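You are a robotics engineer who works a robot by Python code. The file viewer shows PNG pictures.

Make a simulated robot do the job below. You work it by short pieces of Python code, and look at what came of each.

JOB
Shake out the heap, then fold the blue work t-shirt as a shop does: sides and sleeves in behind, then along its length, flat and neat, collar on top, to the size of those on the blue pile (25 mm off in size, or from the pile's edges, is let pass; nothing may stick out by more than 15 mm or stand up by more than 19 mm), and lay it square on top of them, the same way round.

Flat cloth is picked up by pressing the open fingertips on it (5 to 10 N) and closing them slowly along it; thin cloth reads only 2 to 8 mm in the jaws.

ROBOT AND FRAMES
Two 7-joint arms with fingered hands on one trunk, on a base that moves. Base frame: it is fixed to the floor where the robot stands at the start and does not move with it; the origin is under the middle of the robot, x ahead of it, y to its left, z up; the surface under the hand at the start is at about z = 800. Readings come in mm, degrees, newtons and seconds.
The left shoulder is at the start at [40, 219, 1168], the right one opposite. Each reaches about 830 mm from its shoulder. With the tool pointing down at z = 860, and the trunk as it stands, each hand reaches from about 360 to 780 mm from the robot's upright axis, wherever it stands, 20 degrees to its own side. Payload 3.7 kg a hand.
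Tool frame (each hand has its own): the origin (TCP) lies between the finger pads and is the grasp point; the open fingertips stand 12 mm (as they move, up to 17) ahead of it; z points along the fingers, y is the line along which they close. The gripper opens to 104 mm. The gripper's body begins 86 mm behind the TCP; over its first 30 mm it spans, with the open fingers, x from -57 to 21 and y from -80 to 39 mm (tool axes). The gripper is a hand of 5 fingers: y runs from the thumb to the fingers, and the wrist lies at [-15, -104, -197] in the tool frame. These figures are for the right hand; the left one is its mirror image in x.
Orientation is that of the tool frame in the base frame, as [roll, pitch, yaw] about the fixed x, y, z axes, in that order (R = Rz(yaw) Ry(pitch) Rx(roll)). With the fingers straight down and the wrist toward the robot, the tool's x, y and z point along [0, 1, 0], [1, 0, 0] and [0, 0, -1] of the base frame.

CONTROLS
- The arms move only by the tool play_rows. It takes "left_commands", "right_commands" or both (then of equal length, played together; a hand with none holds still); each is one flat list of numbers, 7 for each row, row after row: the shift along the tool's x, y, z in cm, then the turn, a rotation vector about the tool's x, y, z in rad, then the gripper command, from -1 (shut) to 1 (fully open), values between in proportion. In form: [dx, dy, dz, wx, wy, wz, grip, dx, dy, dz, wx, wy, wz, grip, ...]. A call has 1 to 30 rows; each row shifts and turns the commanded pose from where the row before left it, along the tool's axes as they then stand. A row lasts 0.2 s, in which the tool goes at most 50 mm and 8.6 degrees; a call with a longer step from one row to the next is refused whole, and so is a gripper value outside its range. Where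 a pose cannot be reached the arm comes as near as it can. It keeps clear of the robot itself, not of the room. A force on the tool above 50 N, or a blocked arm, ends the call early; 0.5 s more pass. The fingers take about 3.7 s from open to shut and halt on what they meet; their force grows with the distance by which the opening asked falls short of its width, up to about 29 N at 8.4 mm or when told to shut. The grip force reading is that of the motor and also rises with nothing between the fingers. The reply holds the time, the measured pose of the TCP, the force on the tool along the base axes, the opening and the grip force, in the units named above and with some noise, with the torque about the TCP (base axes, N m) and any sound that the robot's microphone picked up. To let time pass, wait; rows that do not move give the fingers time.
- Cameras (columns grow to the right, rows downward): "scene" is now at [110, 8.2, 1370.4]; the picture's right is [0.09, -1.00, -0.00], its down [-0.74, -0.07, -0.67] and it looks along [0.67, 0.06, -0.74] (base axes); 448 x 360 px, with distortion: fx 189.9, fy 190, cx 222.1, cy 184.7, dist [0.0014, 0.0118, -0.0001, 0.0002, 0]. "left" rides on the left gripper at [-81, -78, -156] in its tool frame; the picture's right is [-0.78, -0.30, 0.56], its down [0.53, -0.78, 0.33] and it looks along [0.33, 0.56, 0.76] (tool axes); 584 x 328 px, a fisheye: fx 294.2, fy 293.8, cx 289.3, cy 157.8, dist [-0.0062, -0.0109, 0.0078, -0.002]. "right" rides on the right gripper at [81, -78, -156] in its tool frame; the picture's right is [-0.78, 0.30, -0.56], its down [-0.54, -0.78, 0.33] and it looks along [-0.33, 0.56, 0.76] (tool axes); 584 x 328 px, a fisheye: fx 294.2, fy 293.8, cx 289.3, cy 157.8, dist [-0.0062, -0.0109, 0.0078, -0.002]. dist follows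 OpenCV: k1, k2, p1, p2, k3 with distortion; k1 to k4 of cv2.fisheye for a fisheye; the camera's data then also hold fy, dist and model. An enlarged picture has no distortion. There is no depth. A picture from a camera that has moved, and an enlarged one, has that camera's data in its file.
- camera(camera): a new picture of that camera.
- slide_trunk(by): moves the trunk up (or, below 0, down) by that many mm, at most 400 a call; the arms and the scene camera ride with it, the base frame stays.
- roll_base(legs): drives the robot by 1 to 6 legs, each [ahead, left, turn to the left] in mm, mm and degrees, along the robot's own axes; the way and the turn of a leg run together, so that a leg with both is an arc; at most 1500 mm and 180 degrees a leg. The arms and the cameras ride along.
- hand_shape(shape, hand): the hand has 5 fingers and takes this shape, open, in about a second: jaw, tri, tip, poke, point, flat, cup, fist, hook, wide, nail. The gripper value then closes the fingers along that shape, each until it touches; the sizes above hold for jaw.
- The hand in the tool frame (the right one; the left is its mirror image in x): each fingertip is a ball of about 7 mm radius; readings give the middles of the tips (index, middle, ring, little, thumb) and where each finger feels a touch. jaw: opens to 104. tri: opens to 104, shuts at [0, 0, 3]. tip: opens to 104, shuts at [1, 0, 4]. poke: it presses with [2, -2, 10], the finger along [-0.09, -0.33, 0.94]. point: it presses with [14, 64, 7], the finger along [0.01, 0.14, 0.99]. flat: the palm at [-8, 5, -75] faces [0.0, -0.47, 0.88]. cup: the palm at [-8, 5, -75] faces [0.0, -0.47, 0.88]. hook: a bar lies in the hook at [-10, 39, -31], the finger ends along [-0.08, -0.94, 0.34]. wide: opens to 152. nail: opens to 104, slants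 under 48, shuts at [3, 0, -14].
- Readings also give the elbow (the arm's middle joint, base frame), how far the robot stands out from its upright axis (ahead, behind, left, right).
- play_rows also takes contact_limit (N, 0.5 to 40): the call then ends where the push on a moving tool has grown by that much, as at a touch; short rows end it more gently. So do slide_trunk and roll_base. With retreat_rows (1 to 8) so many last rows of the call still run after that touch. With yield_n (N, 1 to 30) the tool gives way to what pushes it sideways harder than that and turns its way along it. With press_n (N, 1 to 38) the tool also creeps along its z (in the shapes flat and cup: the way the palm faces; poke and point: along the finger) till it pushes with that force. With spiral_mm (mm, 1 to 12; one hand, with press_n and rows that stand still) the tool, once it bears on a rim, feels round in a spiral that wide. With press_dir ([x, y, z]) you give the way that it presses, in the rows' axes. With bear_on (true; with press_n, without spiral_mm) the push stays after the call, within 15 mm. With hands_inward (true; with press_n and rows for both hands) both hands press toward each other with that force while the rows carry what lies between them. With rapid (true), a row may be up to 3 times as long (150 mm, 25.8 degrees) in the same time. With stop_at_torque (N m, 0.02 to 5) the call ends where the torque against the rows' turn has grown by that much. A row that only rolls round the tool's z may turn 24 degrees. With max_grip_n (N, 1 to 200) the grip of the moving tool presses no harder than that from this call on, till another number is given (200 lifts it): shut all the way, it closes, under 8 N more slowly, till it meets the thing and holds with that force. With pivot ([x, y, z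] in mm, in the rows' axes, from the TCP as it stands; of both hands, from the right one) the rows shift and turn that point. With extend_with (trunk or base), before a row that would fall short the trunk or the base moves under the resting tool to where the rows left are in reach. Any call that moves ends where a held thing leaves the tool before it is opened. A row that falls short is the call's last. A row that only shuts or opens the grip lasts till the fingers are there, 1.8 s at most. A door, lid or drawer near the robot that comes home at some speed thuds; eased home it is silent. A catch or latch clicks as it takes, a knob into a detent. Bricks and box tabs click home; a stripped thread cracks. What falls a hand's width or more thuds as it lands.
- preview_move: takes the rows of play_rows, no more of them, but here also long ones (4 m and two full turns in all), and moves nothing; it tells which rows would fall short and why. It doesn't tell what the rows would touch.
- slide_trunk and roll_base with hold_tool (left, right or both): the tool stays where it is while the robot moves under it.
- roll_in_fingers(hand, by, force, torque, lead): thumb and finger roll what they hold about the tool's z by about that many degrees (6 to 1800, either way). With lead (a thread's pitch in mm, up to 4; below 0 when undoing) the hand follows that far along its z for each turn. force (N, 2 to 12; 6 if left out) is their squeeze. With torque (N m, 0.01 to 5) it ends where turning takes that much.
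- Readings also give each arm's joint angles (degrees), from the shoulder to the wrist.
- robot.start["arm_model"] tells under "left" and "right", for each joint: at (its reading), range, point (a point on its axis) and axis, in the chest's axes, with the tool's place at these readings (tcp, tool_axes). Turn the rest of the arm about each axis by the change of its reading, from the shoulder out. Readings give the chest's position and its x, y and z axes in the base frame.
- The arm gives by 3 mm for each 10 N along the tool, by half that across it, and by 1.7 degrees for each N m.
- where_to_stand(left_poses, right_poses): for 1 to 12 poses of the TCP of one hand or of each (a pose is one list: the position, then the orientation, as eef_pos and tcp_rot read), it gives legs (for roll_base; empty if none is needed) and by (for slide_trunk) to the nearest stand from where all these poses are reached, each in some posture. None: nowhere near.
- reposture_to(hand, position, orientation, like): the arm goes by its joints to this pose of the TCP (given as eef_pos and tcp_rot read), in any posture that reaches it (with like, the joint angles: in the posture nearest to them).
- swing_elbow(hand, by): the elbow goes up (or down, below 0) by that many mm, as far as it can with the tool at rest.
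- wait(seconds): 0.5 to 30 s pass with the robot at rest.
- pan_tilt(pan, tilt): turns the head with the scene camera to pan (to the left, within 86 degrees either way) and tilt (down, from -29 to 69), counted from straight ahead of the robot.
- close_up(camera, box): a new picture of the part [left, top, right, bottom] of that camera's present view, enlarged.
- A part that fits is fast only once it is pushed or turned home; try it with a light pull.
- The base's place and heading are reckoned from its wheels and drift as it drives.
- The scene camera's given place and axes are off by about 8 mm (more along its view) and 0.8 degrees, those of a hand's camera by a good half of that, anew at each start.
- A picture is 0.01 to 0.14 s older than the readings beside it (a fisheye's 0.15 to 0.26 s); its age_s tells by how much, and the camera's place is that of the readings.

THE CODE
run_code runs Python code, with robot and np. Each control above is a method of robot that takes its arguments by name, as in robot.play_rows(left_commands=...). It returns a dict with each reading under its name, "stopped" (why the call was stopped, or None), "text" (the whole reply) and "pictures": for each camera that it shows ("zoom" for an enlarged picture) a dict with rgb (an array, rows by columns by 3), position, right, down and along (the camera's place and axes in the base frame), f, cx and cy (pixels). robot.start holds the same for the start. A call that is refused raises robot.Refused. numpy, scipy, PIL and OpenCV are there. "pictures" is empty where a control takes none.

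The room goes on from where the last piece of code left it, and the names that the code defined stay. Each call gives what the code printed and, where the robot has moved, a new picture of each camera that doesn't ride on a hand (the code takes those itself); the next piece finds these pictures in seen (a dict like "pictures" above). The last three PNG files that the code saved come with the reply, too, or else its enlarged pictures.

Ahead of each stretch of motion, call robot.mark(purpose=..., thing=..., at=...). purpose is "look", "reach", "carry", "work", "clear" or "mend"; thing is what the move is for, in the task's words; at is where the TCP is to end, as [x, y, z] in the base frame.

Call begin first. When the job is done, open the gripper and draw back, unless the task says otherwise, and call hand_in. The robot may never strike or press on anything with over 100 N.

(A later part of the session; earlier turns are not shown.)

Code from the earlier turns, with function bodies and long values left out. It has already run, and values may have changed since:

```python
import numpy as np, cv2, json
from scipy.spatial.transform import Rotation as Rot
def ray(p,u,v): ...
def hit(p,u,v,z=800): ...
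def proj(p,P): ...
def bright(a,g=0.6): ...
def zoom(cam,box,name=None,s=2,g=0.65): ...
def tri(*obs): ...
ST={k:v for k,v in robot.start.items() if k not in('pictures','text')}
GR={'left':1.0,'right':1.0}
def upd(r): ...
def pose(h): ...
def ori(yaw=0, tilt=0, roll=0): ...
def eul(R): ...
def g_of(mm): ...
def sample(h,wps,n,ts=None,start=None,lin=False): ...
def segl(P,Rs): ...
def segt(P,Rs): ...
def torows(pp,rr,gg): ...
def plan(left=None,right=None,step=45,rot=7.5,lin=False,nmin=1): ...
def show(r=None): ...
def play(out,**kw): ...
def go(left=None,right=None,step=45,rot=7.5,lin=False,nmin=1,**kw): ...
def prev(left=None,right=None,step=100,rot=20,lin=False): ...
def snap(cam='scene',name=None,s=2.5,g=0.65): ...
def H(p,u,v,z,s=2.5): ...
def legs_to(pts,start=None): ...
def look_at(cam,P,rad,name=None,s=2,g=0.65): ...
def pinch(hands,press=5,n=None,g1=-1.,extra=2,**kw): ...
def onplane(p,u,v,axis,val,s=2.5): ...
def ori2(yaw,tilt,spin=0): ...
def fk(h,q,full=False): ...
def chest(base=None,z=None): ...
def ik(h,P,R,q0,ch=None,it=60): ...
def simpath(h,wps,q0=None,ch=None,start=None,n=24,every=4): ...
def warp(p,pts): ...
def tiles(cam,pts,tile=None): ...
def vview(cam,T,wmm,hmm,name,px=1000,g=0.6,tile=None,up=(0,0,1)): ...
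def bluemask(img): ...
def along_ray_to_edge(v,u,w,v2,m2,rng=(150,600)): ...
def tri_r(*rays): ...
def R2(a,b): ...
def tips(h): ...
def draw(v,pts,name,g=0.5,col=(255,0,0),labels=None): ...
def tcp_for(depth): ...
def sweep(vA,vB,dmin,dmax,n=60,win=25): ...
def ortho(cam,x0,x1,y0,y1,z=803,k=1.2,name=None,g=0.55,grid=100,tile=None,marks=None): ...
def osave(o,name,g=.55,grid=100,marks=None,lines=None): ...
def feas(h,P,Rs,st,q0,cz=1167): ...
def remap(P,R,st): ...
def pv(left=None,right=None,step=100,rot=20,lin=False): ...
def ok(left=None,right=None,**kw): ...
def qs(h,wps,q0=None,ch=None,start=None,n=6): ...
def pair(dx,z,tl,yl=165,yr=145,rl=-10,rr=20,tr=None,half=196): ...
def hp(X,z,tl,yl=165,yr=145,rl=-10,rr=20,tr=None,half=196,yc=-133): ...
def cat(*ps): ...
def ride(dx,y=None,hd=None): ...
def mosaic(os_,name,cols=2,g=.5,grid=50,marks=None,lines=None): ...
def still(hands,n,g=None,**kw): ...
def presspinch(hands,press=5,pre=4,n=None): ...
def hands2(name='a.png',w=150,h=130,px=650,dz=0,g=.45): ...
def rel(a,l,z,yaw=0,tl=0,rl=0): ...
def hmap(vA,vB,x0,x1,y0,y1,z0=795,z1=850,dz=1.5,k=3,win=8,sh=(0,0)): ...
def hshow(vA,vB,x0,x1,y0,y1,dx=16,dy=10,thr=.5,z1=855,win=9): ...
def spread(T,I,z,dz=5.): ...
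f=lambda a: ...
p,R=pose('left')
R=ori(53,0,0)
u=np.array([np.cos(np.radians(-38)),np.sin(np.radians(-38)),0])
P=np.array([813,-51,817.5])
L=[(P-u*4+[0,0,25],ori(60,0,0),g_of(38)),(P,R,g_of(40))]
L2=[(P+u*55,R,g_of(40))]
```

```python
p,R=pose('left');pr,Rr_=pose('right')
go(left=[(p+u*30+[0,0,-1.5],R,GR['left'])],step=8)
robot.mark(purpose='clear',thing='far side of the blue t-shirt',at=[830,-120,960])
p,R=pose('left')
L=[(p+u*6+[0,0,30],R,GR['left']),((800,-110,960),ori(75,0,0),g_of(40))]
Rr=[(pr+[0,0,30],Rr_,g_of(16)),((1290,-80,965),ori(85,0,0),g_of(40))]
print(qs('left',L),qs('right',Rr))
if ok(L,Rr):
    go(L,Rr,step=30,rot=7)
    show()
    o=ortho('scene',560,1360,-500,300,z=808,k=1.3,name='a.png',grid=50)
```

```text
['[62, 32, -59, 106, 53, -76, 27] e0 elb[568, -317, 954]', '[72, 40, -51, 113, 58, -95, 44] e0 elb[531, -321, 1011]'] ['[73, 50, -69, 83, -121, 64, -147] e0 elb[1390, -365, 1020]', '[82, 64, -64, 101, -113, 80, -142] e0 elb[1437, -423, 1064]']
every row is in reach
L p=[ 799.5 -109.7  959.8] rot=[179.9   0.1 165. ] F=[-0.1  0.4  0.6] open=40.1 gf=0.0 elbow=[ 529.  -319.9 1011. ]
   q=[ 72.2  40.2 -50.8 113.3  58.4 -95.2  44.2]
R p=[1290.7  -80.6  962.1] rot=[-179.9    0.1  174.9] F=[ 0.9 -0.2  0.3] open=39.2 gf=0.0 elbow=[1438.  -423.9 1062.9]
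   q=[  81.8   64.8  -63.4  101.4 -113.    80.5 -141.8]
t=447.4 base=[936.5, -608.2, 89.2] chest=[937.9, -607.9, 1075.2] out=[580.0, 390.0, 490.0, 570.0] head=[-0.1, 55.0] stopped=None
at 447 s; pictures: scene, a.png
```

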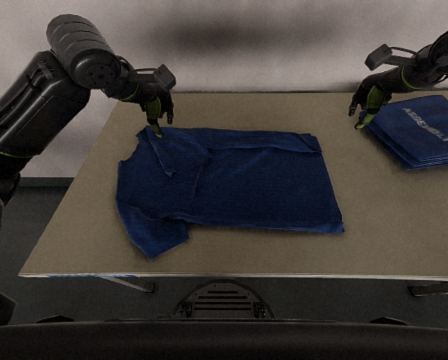

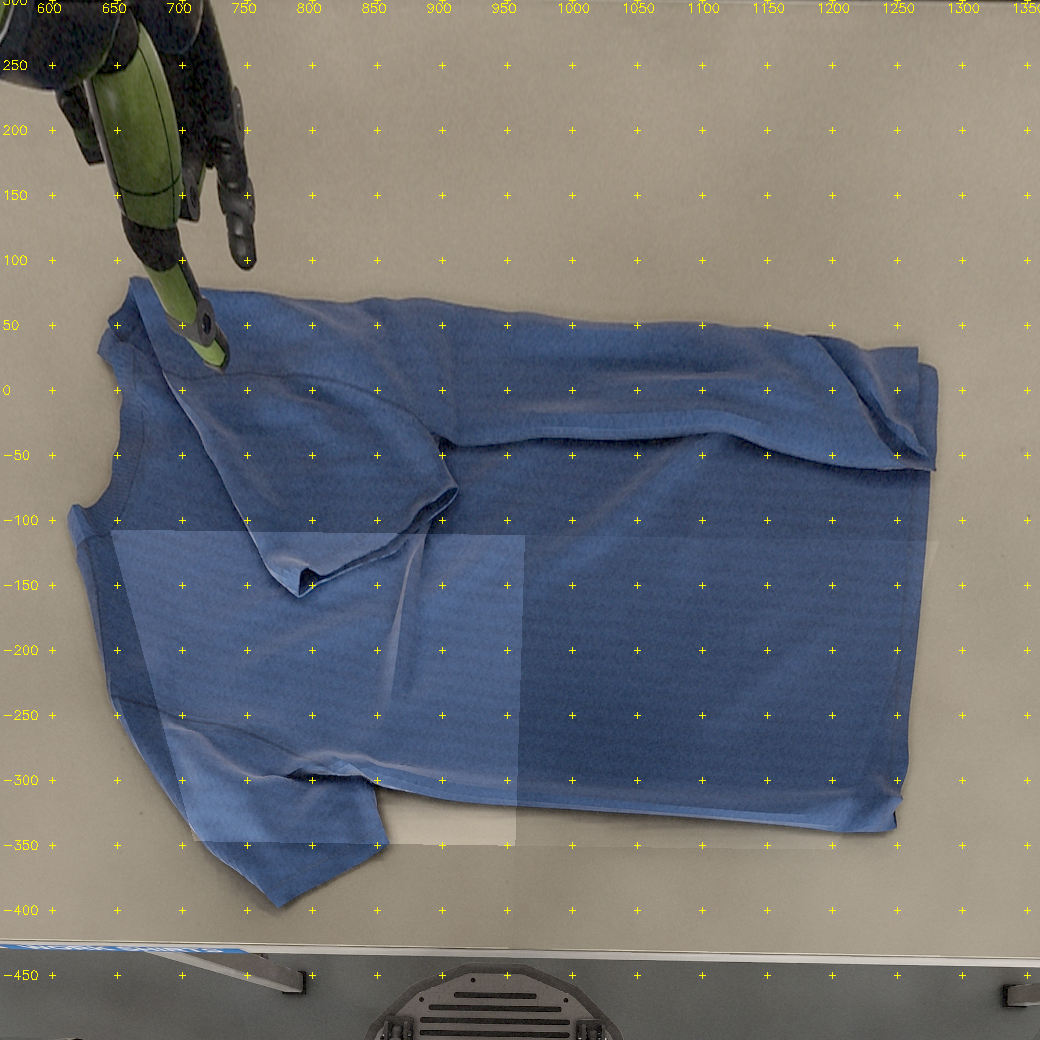

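```python
o1=ortho('scene',620,940,-440,-200,z=806,k=3.2,name='a.png',grid=50,tile=600)
o2=ortho('scene',1120,1320,-400,-240,z=806,k=4,name='b.png',grid=50,tile=600)
def chs(x,y,z,hd=89.2):
    return (np.array([x,y,z],float),Rot.from_euler('z',hd,degrees=True).as_matrix())
qL=np.array(ST['left_joint angles']);qRn=np.array([72,40,-55,110,50,-90,50.])
def tryp(h,wps,ch,q0):
    q=np.array(q0,float);out=[]
    for P,R in wps:
        q,ep,er,el=ik(h,P,R,q,ch,it=150);out.append(f'{q.round().astype(int).tolist()} e{ep:.0f}/{er:.0f} elb{el.round().astype(int).tolist()}')
    return out
for bx,by,bz in[(1010,-740,1170),(1010,-740,1230),(1040,-725,1170)]:
    ch=chs(bx,by,bz);print(bx,by,bz)
    print(*tryp('left',[((782,-378,815),ori(100)),((780,-200,955),ori(90)),((800,10,830),ori(80))],ch,qL),sep='\n')
    print(*tryp('right',[((1235,-328,820),ori(100)),((1245,-240,870),ori(90)),((1255,-150,825),ori(85,-10))],ch,qRn),sep='\n')
```

```text
1010 -740 1170
[30, 62, -64, 136, 16, -81, 82] e0/0 elb[520, -606, 1035]
[60, 50, -54, 107, 47, -82, 47] e0/0 elb[563, -502, 1073]
[75, 6, -72, 7, 80, -40, -13] e15/1 elb[783, -392, 1094]
[38, 62, -63, 125, 30, -62, 56] e0/0 elb[1503, -601, 1048]
[50, 53, -59, 111, 38, -72, 54] e0/0 elb[1473, -545, 1046]
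[58, 36, -61, 76, 46, -70, 40] e0/0 elb[1405, -477, 1038]
1010 -740 1230
[24, 59, -66, 127, 7, -74, 84] e0/0 elb[530, -615, 1072]
[55, 50, -58, 105, 42, -74, 50] e0/0 elb[562, -513, 1114]
[68, 5, -76, 5, 86, -33, -16] e42/0 elb[789, -403, 1118]
[33, 59, -66, 117, 22, -55, 58] e0/0 elb[1493, -605, 1084]
[45, 51, -62, 106, 32, -65, 55] e0/0 elb[1466, -552, 1085]
[54, 33, -64, 69, 44, -62, 40] e0/0 elb[1393, -480, 1078]
1040 -725 1170
[26, 70, -62, 138, 16, -75, 83] e0/0 elb[530, -618, 1064]
[58, 55, -52, 109, 50, -79, 46] e0/0 elb[571, -512, 1079]
[74, 11, -65, 12, 73, -42, -14] e4/0 elb[783, -380, 1091]
[39, 58, -66, 128, 26, -68, 60] e0/0 elb[1522, -575, 1034]
[50, 50, -61, 115, 35, -77, 58] e0/0 elb[1493, -521, 1038]
[57, 35, -62, 81, 44, -73, 45] e0/0 elb[1430, -462, 1033]
at 447 s; pictures: a.png, b.png
```

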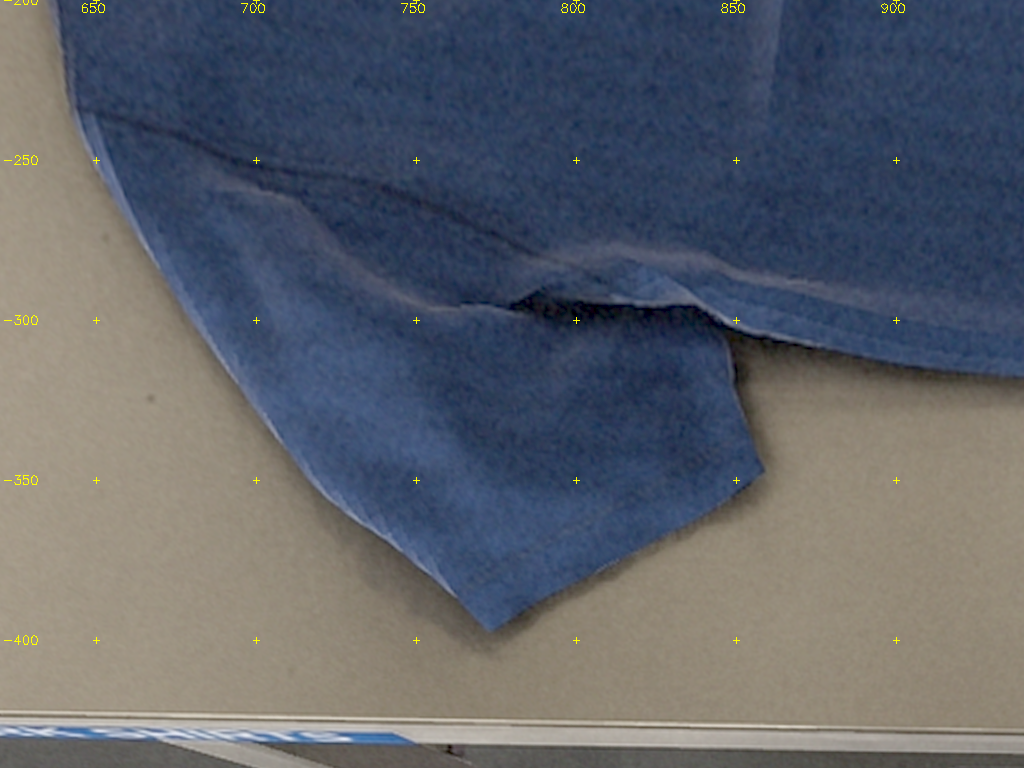

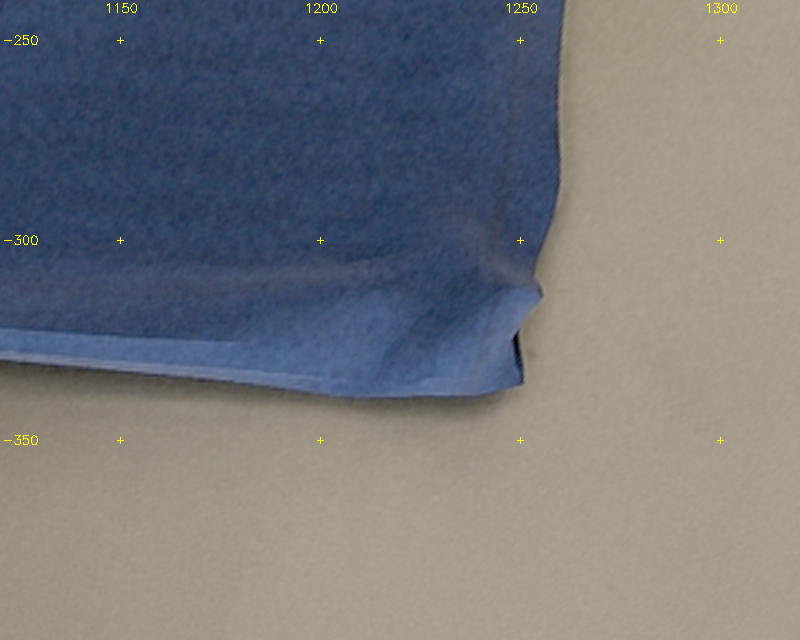

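```python
for bx,by,bz in[(1055,-745,1076),(1040,-755,1076)]:
    ch=chs(bx,by,bz);print(bx,by,bz)
    print(*tryp('left',[((775,-382,812),ori(82)),((765,-300,915),ori(82)),((765,-200,950),ori(82)),((795,-4,828),ori(80,5)),((795,-4,828),ori(65,5)),((880,-30,820),ori(120,5))],ch,qL),sep='\n')
    print(*tryp('right',[((1235,-328,818),ori(100)),((1245,-240,870),ori(90)),((1255,-150,825),ori(85,-15)),((1255,-120,820),ori(85,-10))],ch,qRn),sep='\n')
```

```text
1055 -745 1076
[34, 86, -50, 140, 45, -59, 57] e0/0 elb[522, -668, 1051]
[53, 71, -40, 124, 65, -79, 39] e0/0 elb[541, -601, 1021]
[66, 54, -43, 100, 62, -86, 26] e0/0 elb[591, -516, 1009]
[72, 21, -49, 36, 55, -54, -3] e0/0 elb[738, -413, 1000]
[79, 16, -43, 15, 69, -54, -38] e0/0 elb[768, -398, 1031]
[71, 11, -58, 48, 20, -76, 62] e0/0 elb[796, -404, 984]
[51, 55, -60, 131, 41, -81, 57] e0/0 elb[1527, -555, 963]
[62, 45, -57, 114, 46, -88, 55] e0/0 elb[1492, -501, 978]
[69, 30, -60, 74, 53, -86, 40] e0/0 elb[1420, -444, 986]
[69, 28, -60, 70, 49, -80, 39] e0/0 elb[1410, -439, 984]
1040 -755 1076
[36, 80, -50, 139, 45, -64, 56] e0/0 elb[512, -660, 1029]
[56, 67, -42, 123, 63, -82, 40] e0/0 elb[535, -592, 1013]
[68, 51, -45, 99, 61, -86, 28] e0/0 elb[585, -513, 1011]
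[75, 17, -50, 29, 56, -51, -5] e0/0 elb[745, -414, 1011]
[83, 10, -48, 2, 76, -51, -44] e7/0 elb[787, -400, 1053]
[83, -9, -78, 2, 44, -58, 53] e12/3 elb[894, -408, 1046]
[51, 57, -59, 129, 43, -78, 54] e0/0 elb[1519, -573, 968]
[62, 47, -56, 111, 47, -86, 52] e0/0 elb[1482, -516, 980]
[70, 30, -59, 70, 53, -85, 37] e0/0 elb[1406, -453, 989]
[70, 28, -60, 66, 50, -78, 36] e0/0 elb[1395, -448, 988]
at 447 s; pictures: none, as the robot has not moved
```

```python
robot.mark(purpose='reach',thing='near cuff and hem corner of the blue t-shirt',at=[1238,-326,940])
r=upd(robot.roll_base(legs=legs_to([(1055,-745,89.2)])));print(r['stopped'])
R=ori(100,0,0)
try:
    r=upd(robot.reposture_to(hand='right',position=[1240,-322,945],orientation=R.as_euler('xyz',degrees=True).tolist(),like=[62,52,-55,128,52,-95,55]))
    print(r['stopped'])
except robot.Refused as e: print('refused',e)
show()
o=ortho('scene',560,1360,-500,300,z=808,k=1.3,name='a.png',grid=50)
```

```text
None
None
L p=[ 917.3 -248.4  959.5] rot=[180.    0.1 165.1] F=[0.1 0.7 0.3] open=40.1 gf=0.1 elbow=[ 646.8 -460.  1011.1]
   q=[ 72.2  40.1 -50.8 113.3  58.4 -95.2  44.2]
R p=[1239.6 -321.2  945.7] rot=[-179.8    0.  -170. ] F=[1.1 0.2 0.5] open=39.5 gf=0.1 elbow=[1516.  -513.  1007.9]
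   q=[ 67.5  51.2 -47.8 130.   61.7 -97.9  53.7]
t=455.2 base=[1055.1, -750.1, 89.4] chest=[1056.7, -746.0, 1075.4] out=[550.0, 390.0, 490.0, 530.0] head=[-0.1, 55.0] stopped=None
at 455 s; pictures: scene, a.png
```

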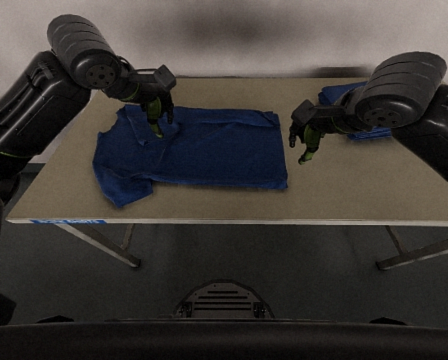

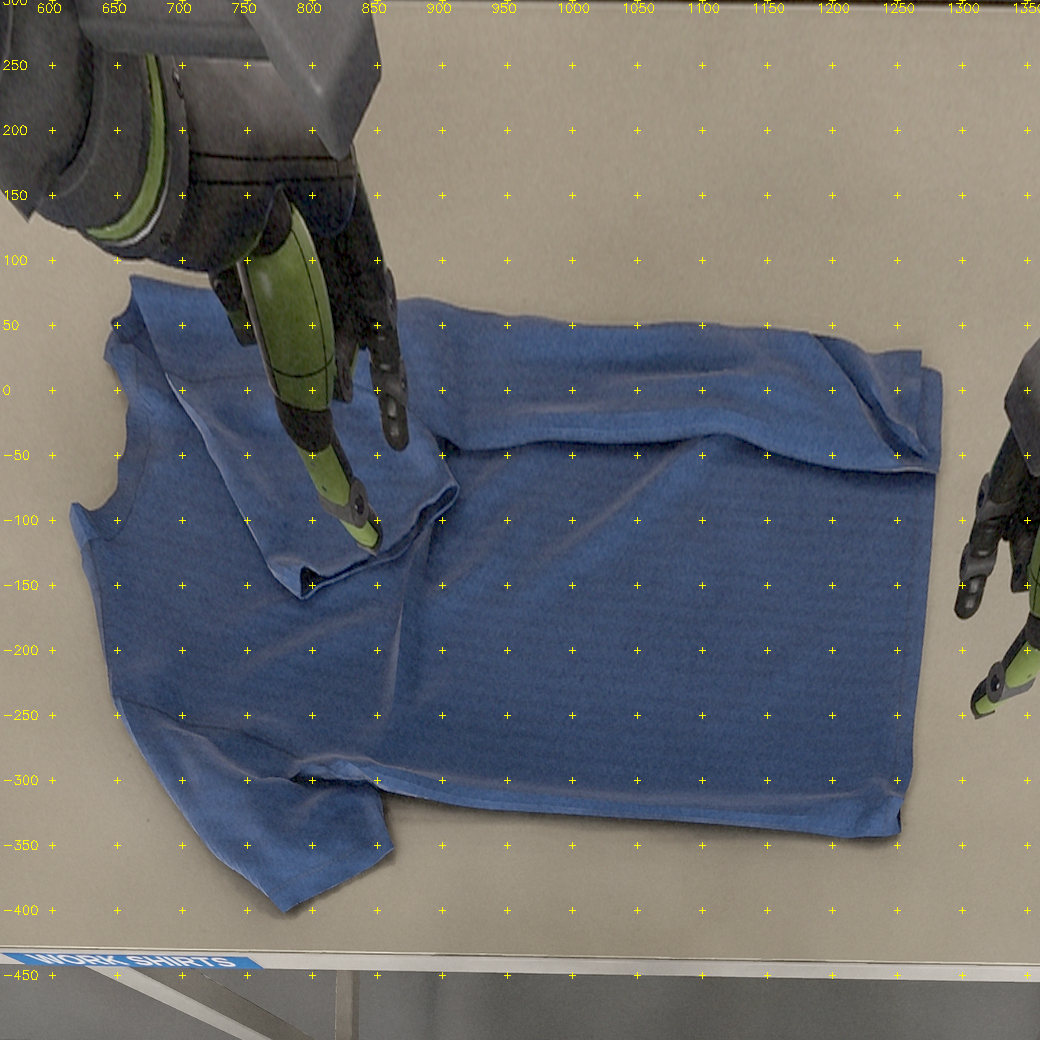

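```python
L=[((830,-335,925),ori(78,0,0),g_of(36)),((778,-388,856),ori(80,0,0),g_of(36))]
Rr=[((1235,-328,905),ori(93,0,0),g_of(36)),((1230,-333,858),ori(88,0,0),g_of(36))]
print(qs('left',L),qs('right',Rr))
if ok(L,Rr):
    robot.mark(purpose='reach',thing='near cuff and hem corner of the blue t-shirt',at=[778,-388,856])
    go(L,Rr,step=28,rot=7)
    show()
    a=ortho('left',720,840,-440,-320,z=806,k=4,tile=600);b=ortho('right',1170,1290,-390,-270,z=808,k=4,tile=600)
    c=ortho('scene',720,840,-440,-320,z=806,k=4,tile=600);d=ortho('scene',1170,1290,-390,-270,z=808,k=4,tile=600)
    mosaic([a,b,c,d],'a.png',grid=20)
```

```text
['[59, 65, -43, 133, 64, -88, 47] e0 elb[559, -570, 1011]', '[40, 88, -45, 142, 57, -62, 51] e0 elb[522, -678, 1066]'] ['[63, 50, -52, 133, 52, -99, 63] e0 elb[1512, -517, 988]', '[57, 49, -57, 134, 42, -98, 69] e0 elb[1507, -524, 964]']
every row is in reach
L p=[ 778.  -387.4  856.2] rot=[179.9  -0.1 170. ] F=[0.  0.3 0.3] open=36.8 gf=0.1 elbow=[ 521.1 -677.  1066.9]
   q=[ 39.1  88.4 -44.5 142.2  56.7 -62.3  51.5]
R p=[1230.3 -333.9  857.5] rot=[180.   -0.2 178.1] F=[0.8 0.3 0.7] open=37.0 gf=0.1 elbow=[1507.9 -525.   963.1]
   q=[ 55.9  49.5 -56.5 134.6  42.1 -98.1  69.3]
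t=458.1 base=[1055.1, -750.1, 89.4] chest=[1055.8, -747.3, 1075.7] out=[470.0, 390.0, 600.0, 520.0] head=[-0.1, 55.0] stopped=None
at 458 s; pictures: scene, a.png
```

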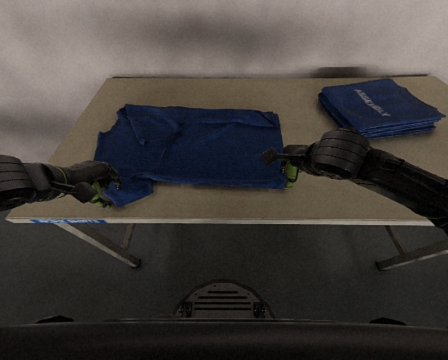

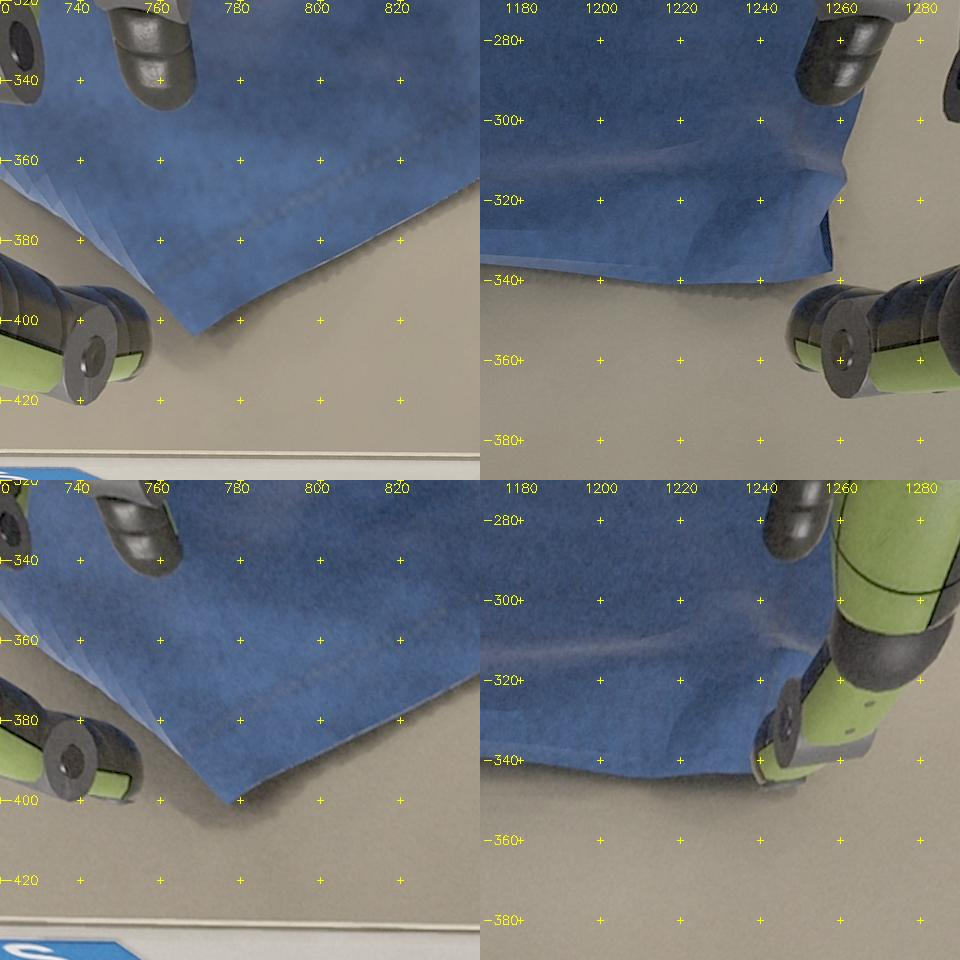

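```python
L=[((777,-385,812),ori(80,0,0),g_of(36))];Rr=[((1230,-329,817),ori(87,0,0),g_of(36))]
if ok(L,Rr):
    go(L,Rr,step=10)
    show()
    hands2('a.png',140,120,700)
```

```text
every row is in reach
L p=[ 777.1 -385.6  812.3] rot=[179.9  -0.1 170.1] F=[-0.4  0.5  1.3] open=36.8 gf=0.1 elbow=[ 522.1 -673.1 1053.9]
   q=[ 33.6  86.5 -49.1 140.2  46.3 -57.7  54.6]
R p=[1229.8 -328.3  816.9] rot=[179.6  -0.1 177. ] F=[1.1 0.4 0.8] open=36.8 gf=0.0 elbow=[1508.9 -535.   948. ]
   q=[ 51.9  49.8 -60.9 132.4  34.8 -93.2  70.8]
t=459.5 base=[1055.1, -750.1, 89.4] chest=[1055.8, -747.4, 1074.5] out=[470.0, 390.0, 600.0, 520.0] head=[-0.1, 55.0] stopped=None
at 460 s; pictures: scene, a.png
```

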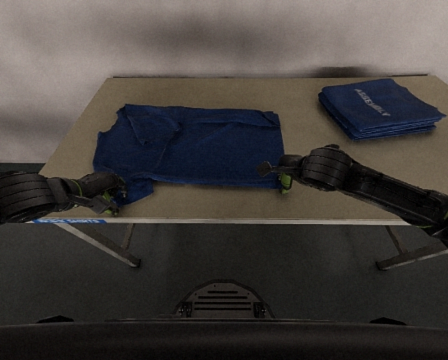

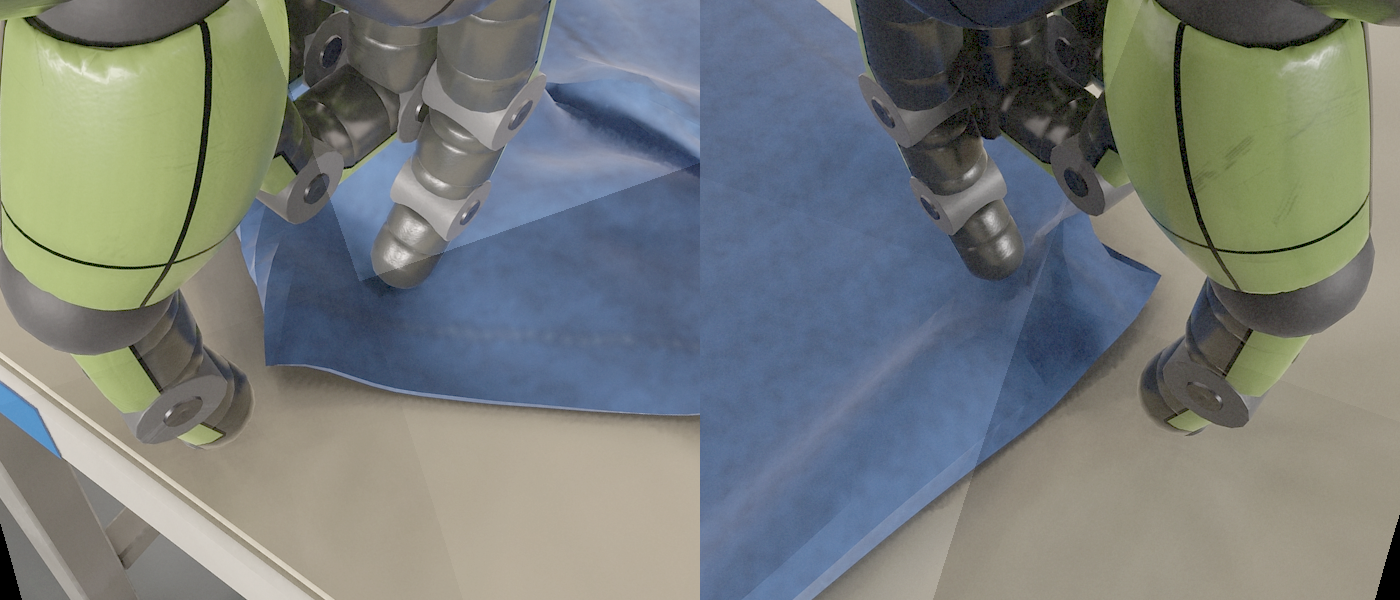

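```python
r=presspinch(['left','right'],4,pre=4,n=8)
r=still(['left','right'],1)
show()
hands2('a.png',140,120,700)
```

```text
L p=[ 776.9 -385.5  810.9] rot=[179.7  -0.1 170. ] F=[0.1 1.  4.8] open=2.8 gf=29.1 elbow=[ 522.1 -673.1 1053.9]
   q=[ 33.1  86.5 -49.3 140.   45.6 -57.1  54.8]
R p=[1230.2 -328.4  814.4] rot=[179.6   0.4 177. ] F=[1.1 0.5 4.4] open=5.3 gf=28.6 elbow=[1507.1 -534.   946.8]
   q=[ 51.7  49.5 -61.3 132.1  34.2 -93.5  70.6]
t=466.2 base=[1055.1, -750.1, 89.4] chest=[1055.9, -747.8, 1074.6] out=[460.0, 390.0, 600.0, 520.0] head=[-0.1, 55.0] stopped=None
at 471 s; pictures: scene, a.png
```

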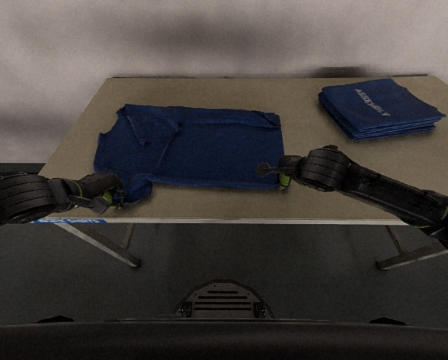

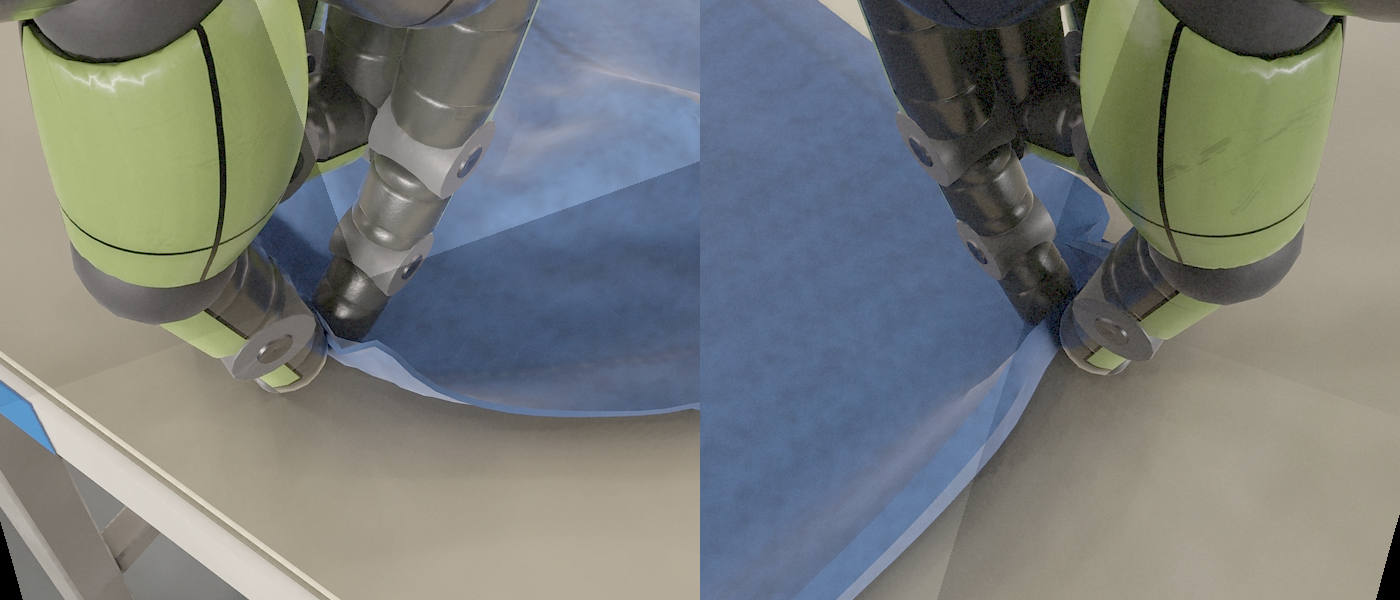

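```python
L=[((772,-384,835),ori(80,0,0),-1),((752,-362,885),ori(80,-2,0),-1)];Rr=[((1231,-327,826),ori(87,0,0),-1),((1233,-318,845),ori(87,0,0),-1)]
print(qs('left',L))
if ok(L,Rr):
    robot.mark(purpose='work',thing='near side and sleeve of the blue t-shirt',at=[752,-362,885])
    go(L,Rr,step=12)
    show()
    o=ortho('scene',560,1360,-500,300,z=808,k=1.3,name='a.png',grid=50)
    snap('left','b.png',s=1.8)
    vs=vview('scene',[790,-300,835],320,240,'c.png',1000,tile=600)
```

```text
['[36, 88, -47, 140, 53, -59, 51] e0 elb[521, -679, 1061]', '[44, 86, -40, 133, 69, -67, 40] e0 elb[522, -670, 1060]']
every row is in reach
L p=[ 752.  -361.4  883.3] rot=[-177.5    0.3  169.9] F=[-0.2  0.5  0.2] open=2.5 gf=29.3 elbow=[ 522. -669. 1061.]
   q=[ 43.3  86.2 -39.3 133.5  69.6 -67.2  39.9]
R p=[1233.3 -317.3  843.3] rot=[-179.8    0.   177. ] F=[0.6 0.  0.4] open=5.0 gf=28.7 elbow=[1505.9 -524.2  959. ]
   q=[ 55.4  49.  -57.9 130.8  40.1 -95.7  68.4]
t=476.1 base=[1055.1, -750.1, 89.4] chest=[1055.6, -746.7, 1074.5] out=[480.0, 390.0, 600.0, 520.0] head=[-0.1, 55.0] stopped=None
at 477 s; pictures: scene, a.png, b.png, c.png
```

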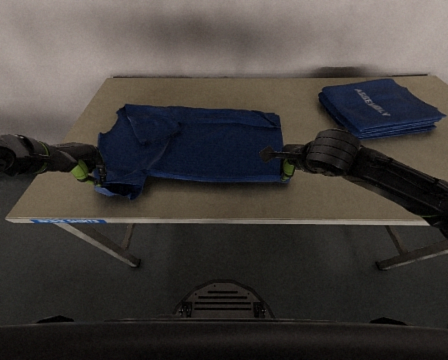

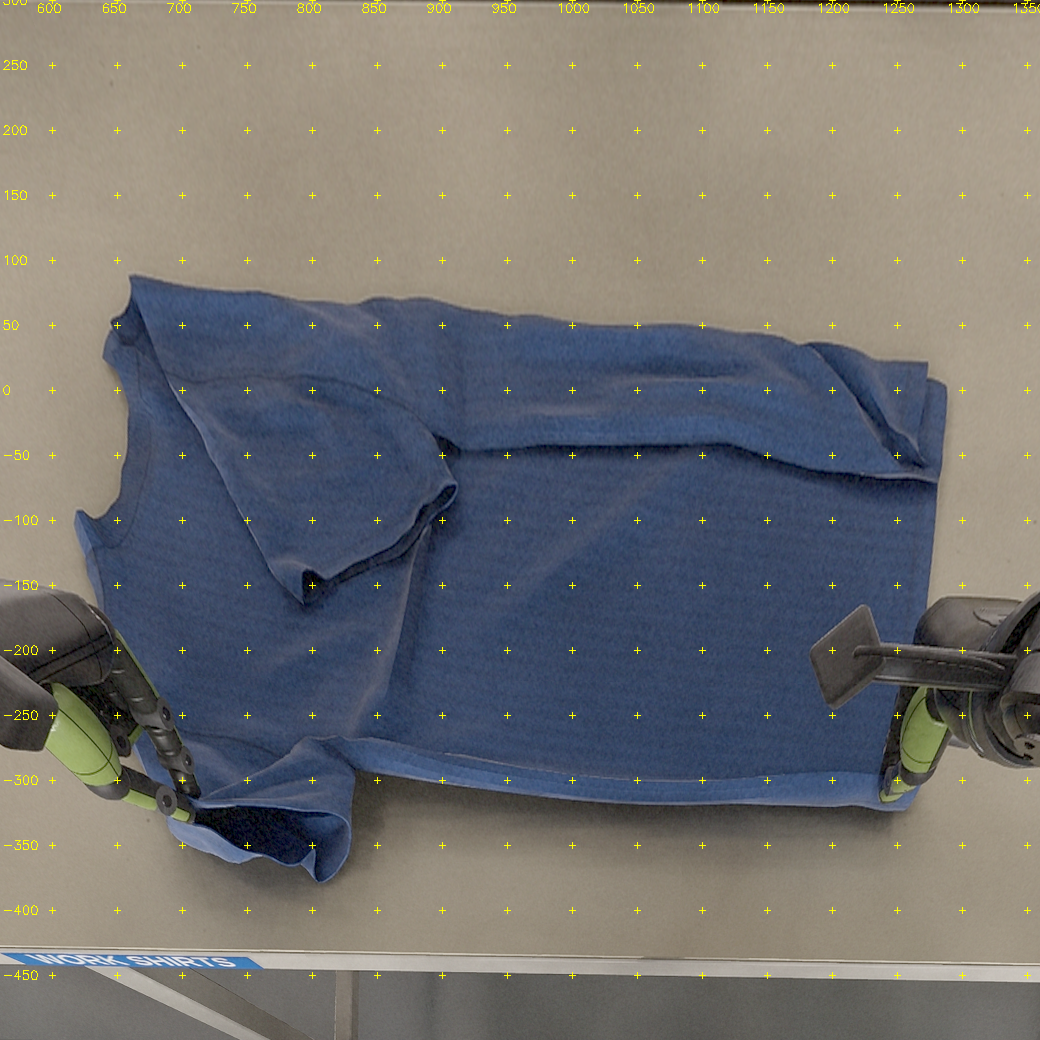

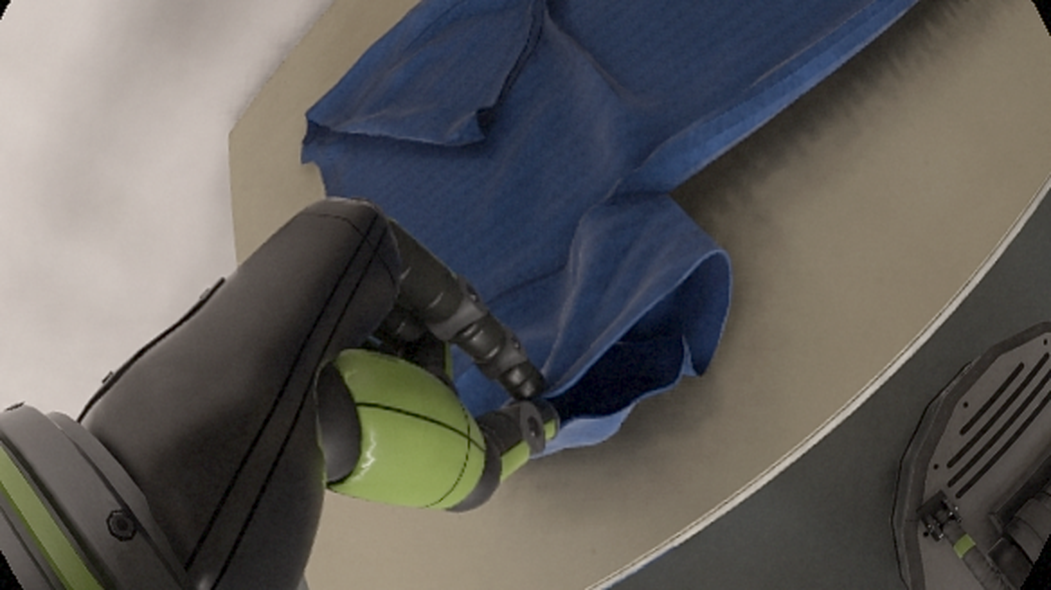

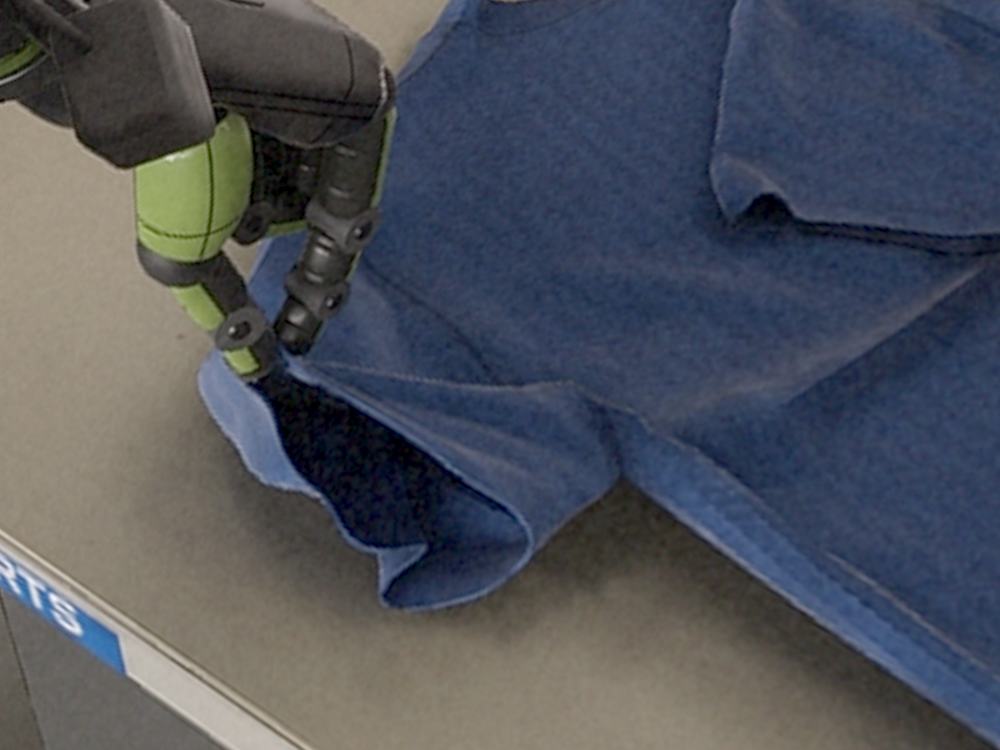

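```python
L=[((752,-290,935),ori(80,-2,0),-1),((756,-202,955),ori(80,-2,0),-1),((759,-120,935),ori(80,0,0),-1),((762,-58,893),ori(80,3,0),-1),((764,-22,850),ori(80,6,0),-1)]
Rr=[((1235,-290,864),ori(86,-2,0),-1),((1238,-252,873),ori(85,-6,0),-1),((1241,-217,866),ori(85,-10,0),-1),((1243,-193,850),ori(85,-13,0),-1),((1244,-180,834),ori(85,-15,0),-1)]
print(*qs('left',L),sep='\n');print(qs('right',Rr)[-1])
if ok(L,Rr):
    robot.mark(purpose='work',thing='near side and sleeve of the blue t-shirt',at=[764,-22,850])
    go(L,Rr,step=22,rot=5)
    show()
    o=ortho('scene',560,1360,-500,300,z=810,k=1.3,name='a.png',grid=50)
    snap('left','b.png',s=1.8)
    vs=vview('scene',[1100,-210,815],400,220,'c.png',1100,tile=600)
```

```text
[56, 68, -37, 118, 70, -84, 31] e0 elb[548, -589, 1017]
[67, 53, -42, 97, 64, -88, 22] e0 elb[593, -514, 1011]
[71, 42, -45, 77, 59, -80, 13] e0 elb[636, -471, 1009]
[72, 34, -47, 59, 56, -68, 5] e0 elb[674, -445, 1003]
[71, 28, -47, 46, 55, -57, -2] e0 elb[703, -432, 994]
[67, 32, -58, 83, 52, -91, 45] e0 elb[1432, -453, 978]
every row is in reach
L p=[763.7 -22.2 851.6] rot=[174.   -0.5 170.1] F=[0.  0.1 0.5] open=2.4 gf=28.6 elbow=[ 697.9 -433.1  991.2]
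   q=[ 69.8  29.3 -46.   49.   54.  -58.4  -0.6]
R p=[1244.4 -179.5  833. ] rot=[-165.2   -0.2  174.8] F=[ 0.6 -0.3  0.8] open=5.0 gf=28.6 elbow=[1435.  -454.   974.9]
   q=[ 66.1  32.5 -56.7  85.3  51.2 -91.3  45.5]
t=481.5 base=[1055.1, -750.1, 89.4] chest=[1056.2, -744.7, 1075.8] out=[760.0, 390.0, 440.0, 450.0] head=[-0.1, 55.0] stopped=None
at 482 s; pictures: scene, a.png, b.png, c.png
```

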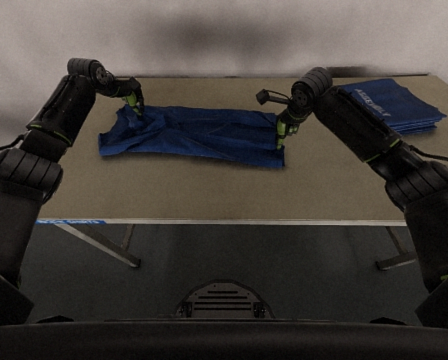

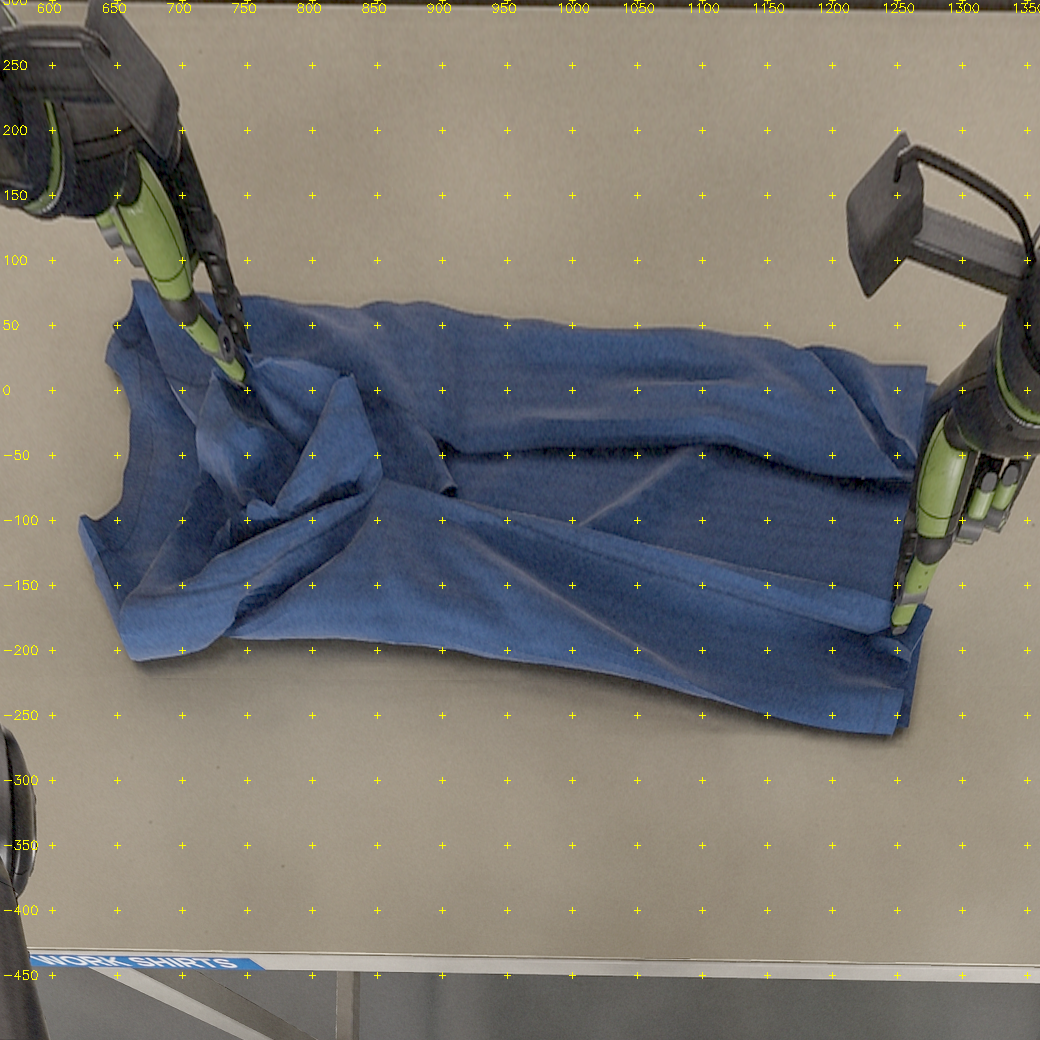

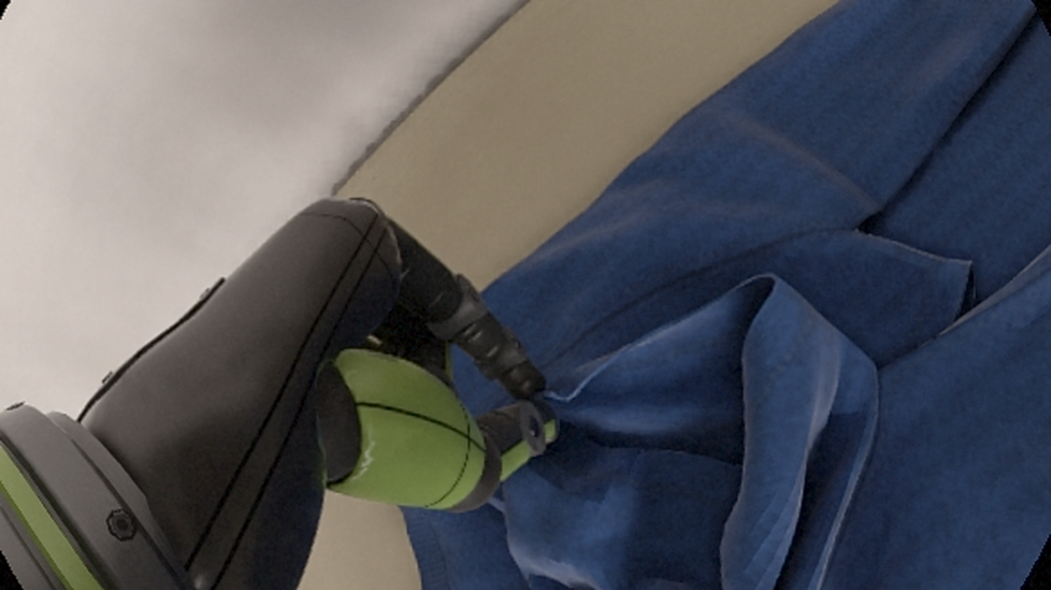

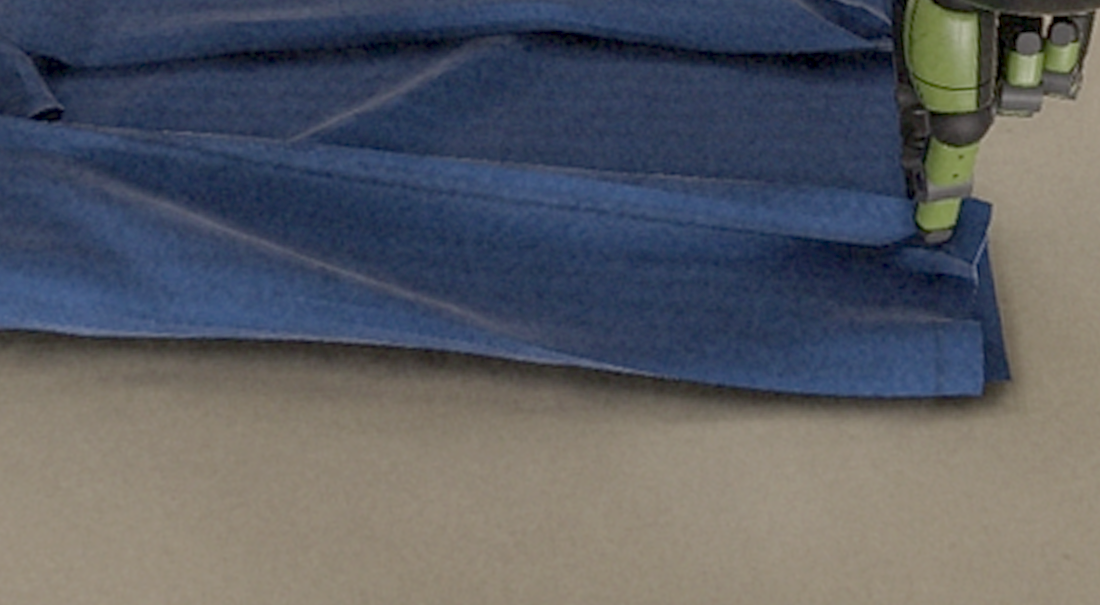

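```python
vs=vview('scene',[770,-100,825],300,230,'a.png',1200,tile=600)
vl=vview('left',[790,-60,825],200,170,'b.png',1000,tile=600)
snap('right','c.png',s=1.8)
```

```text
at 482 s; pictures: a.png, b.png, c.png
```

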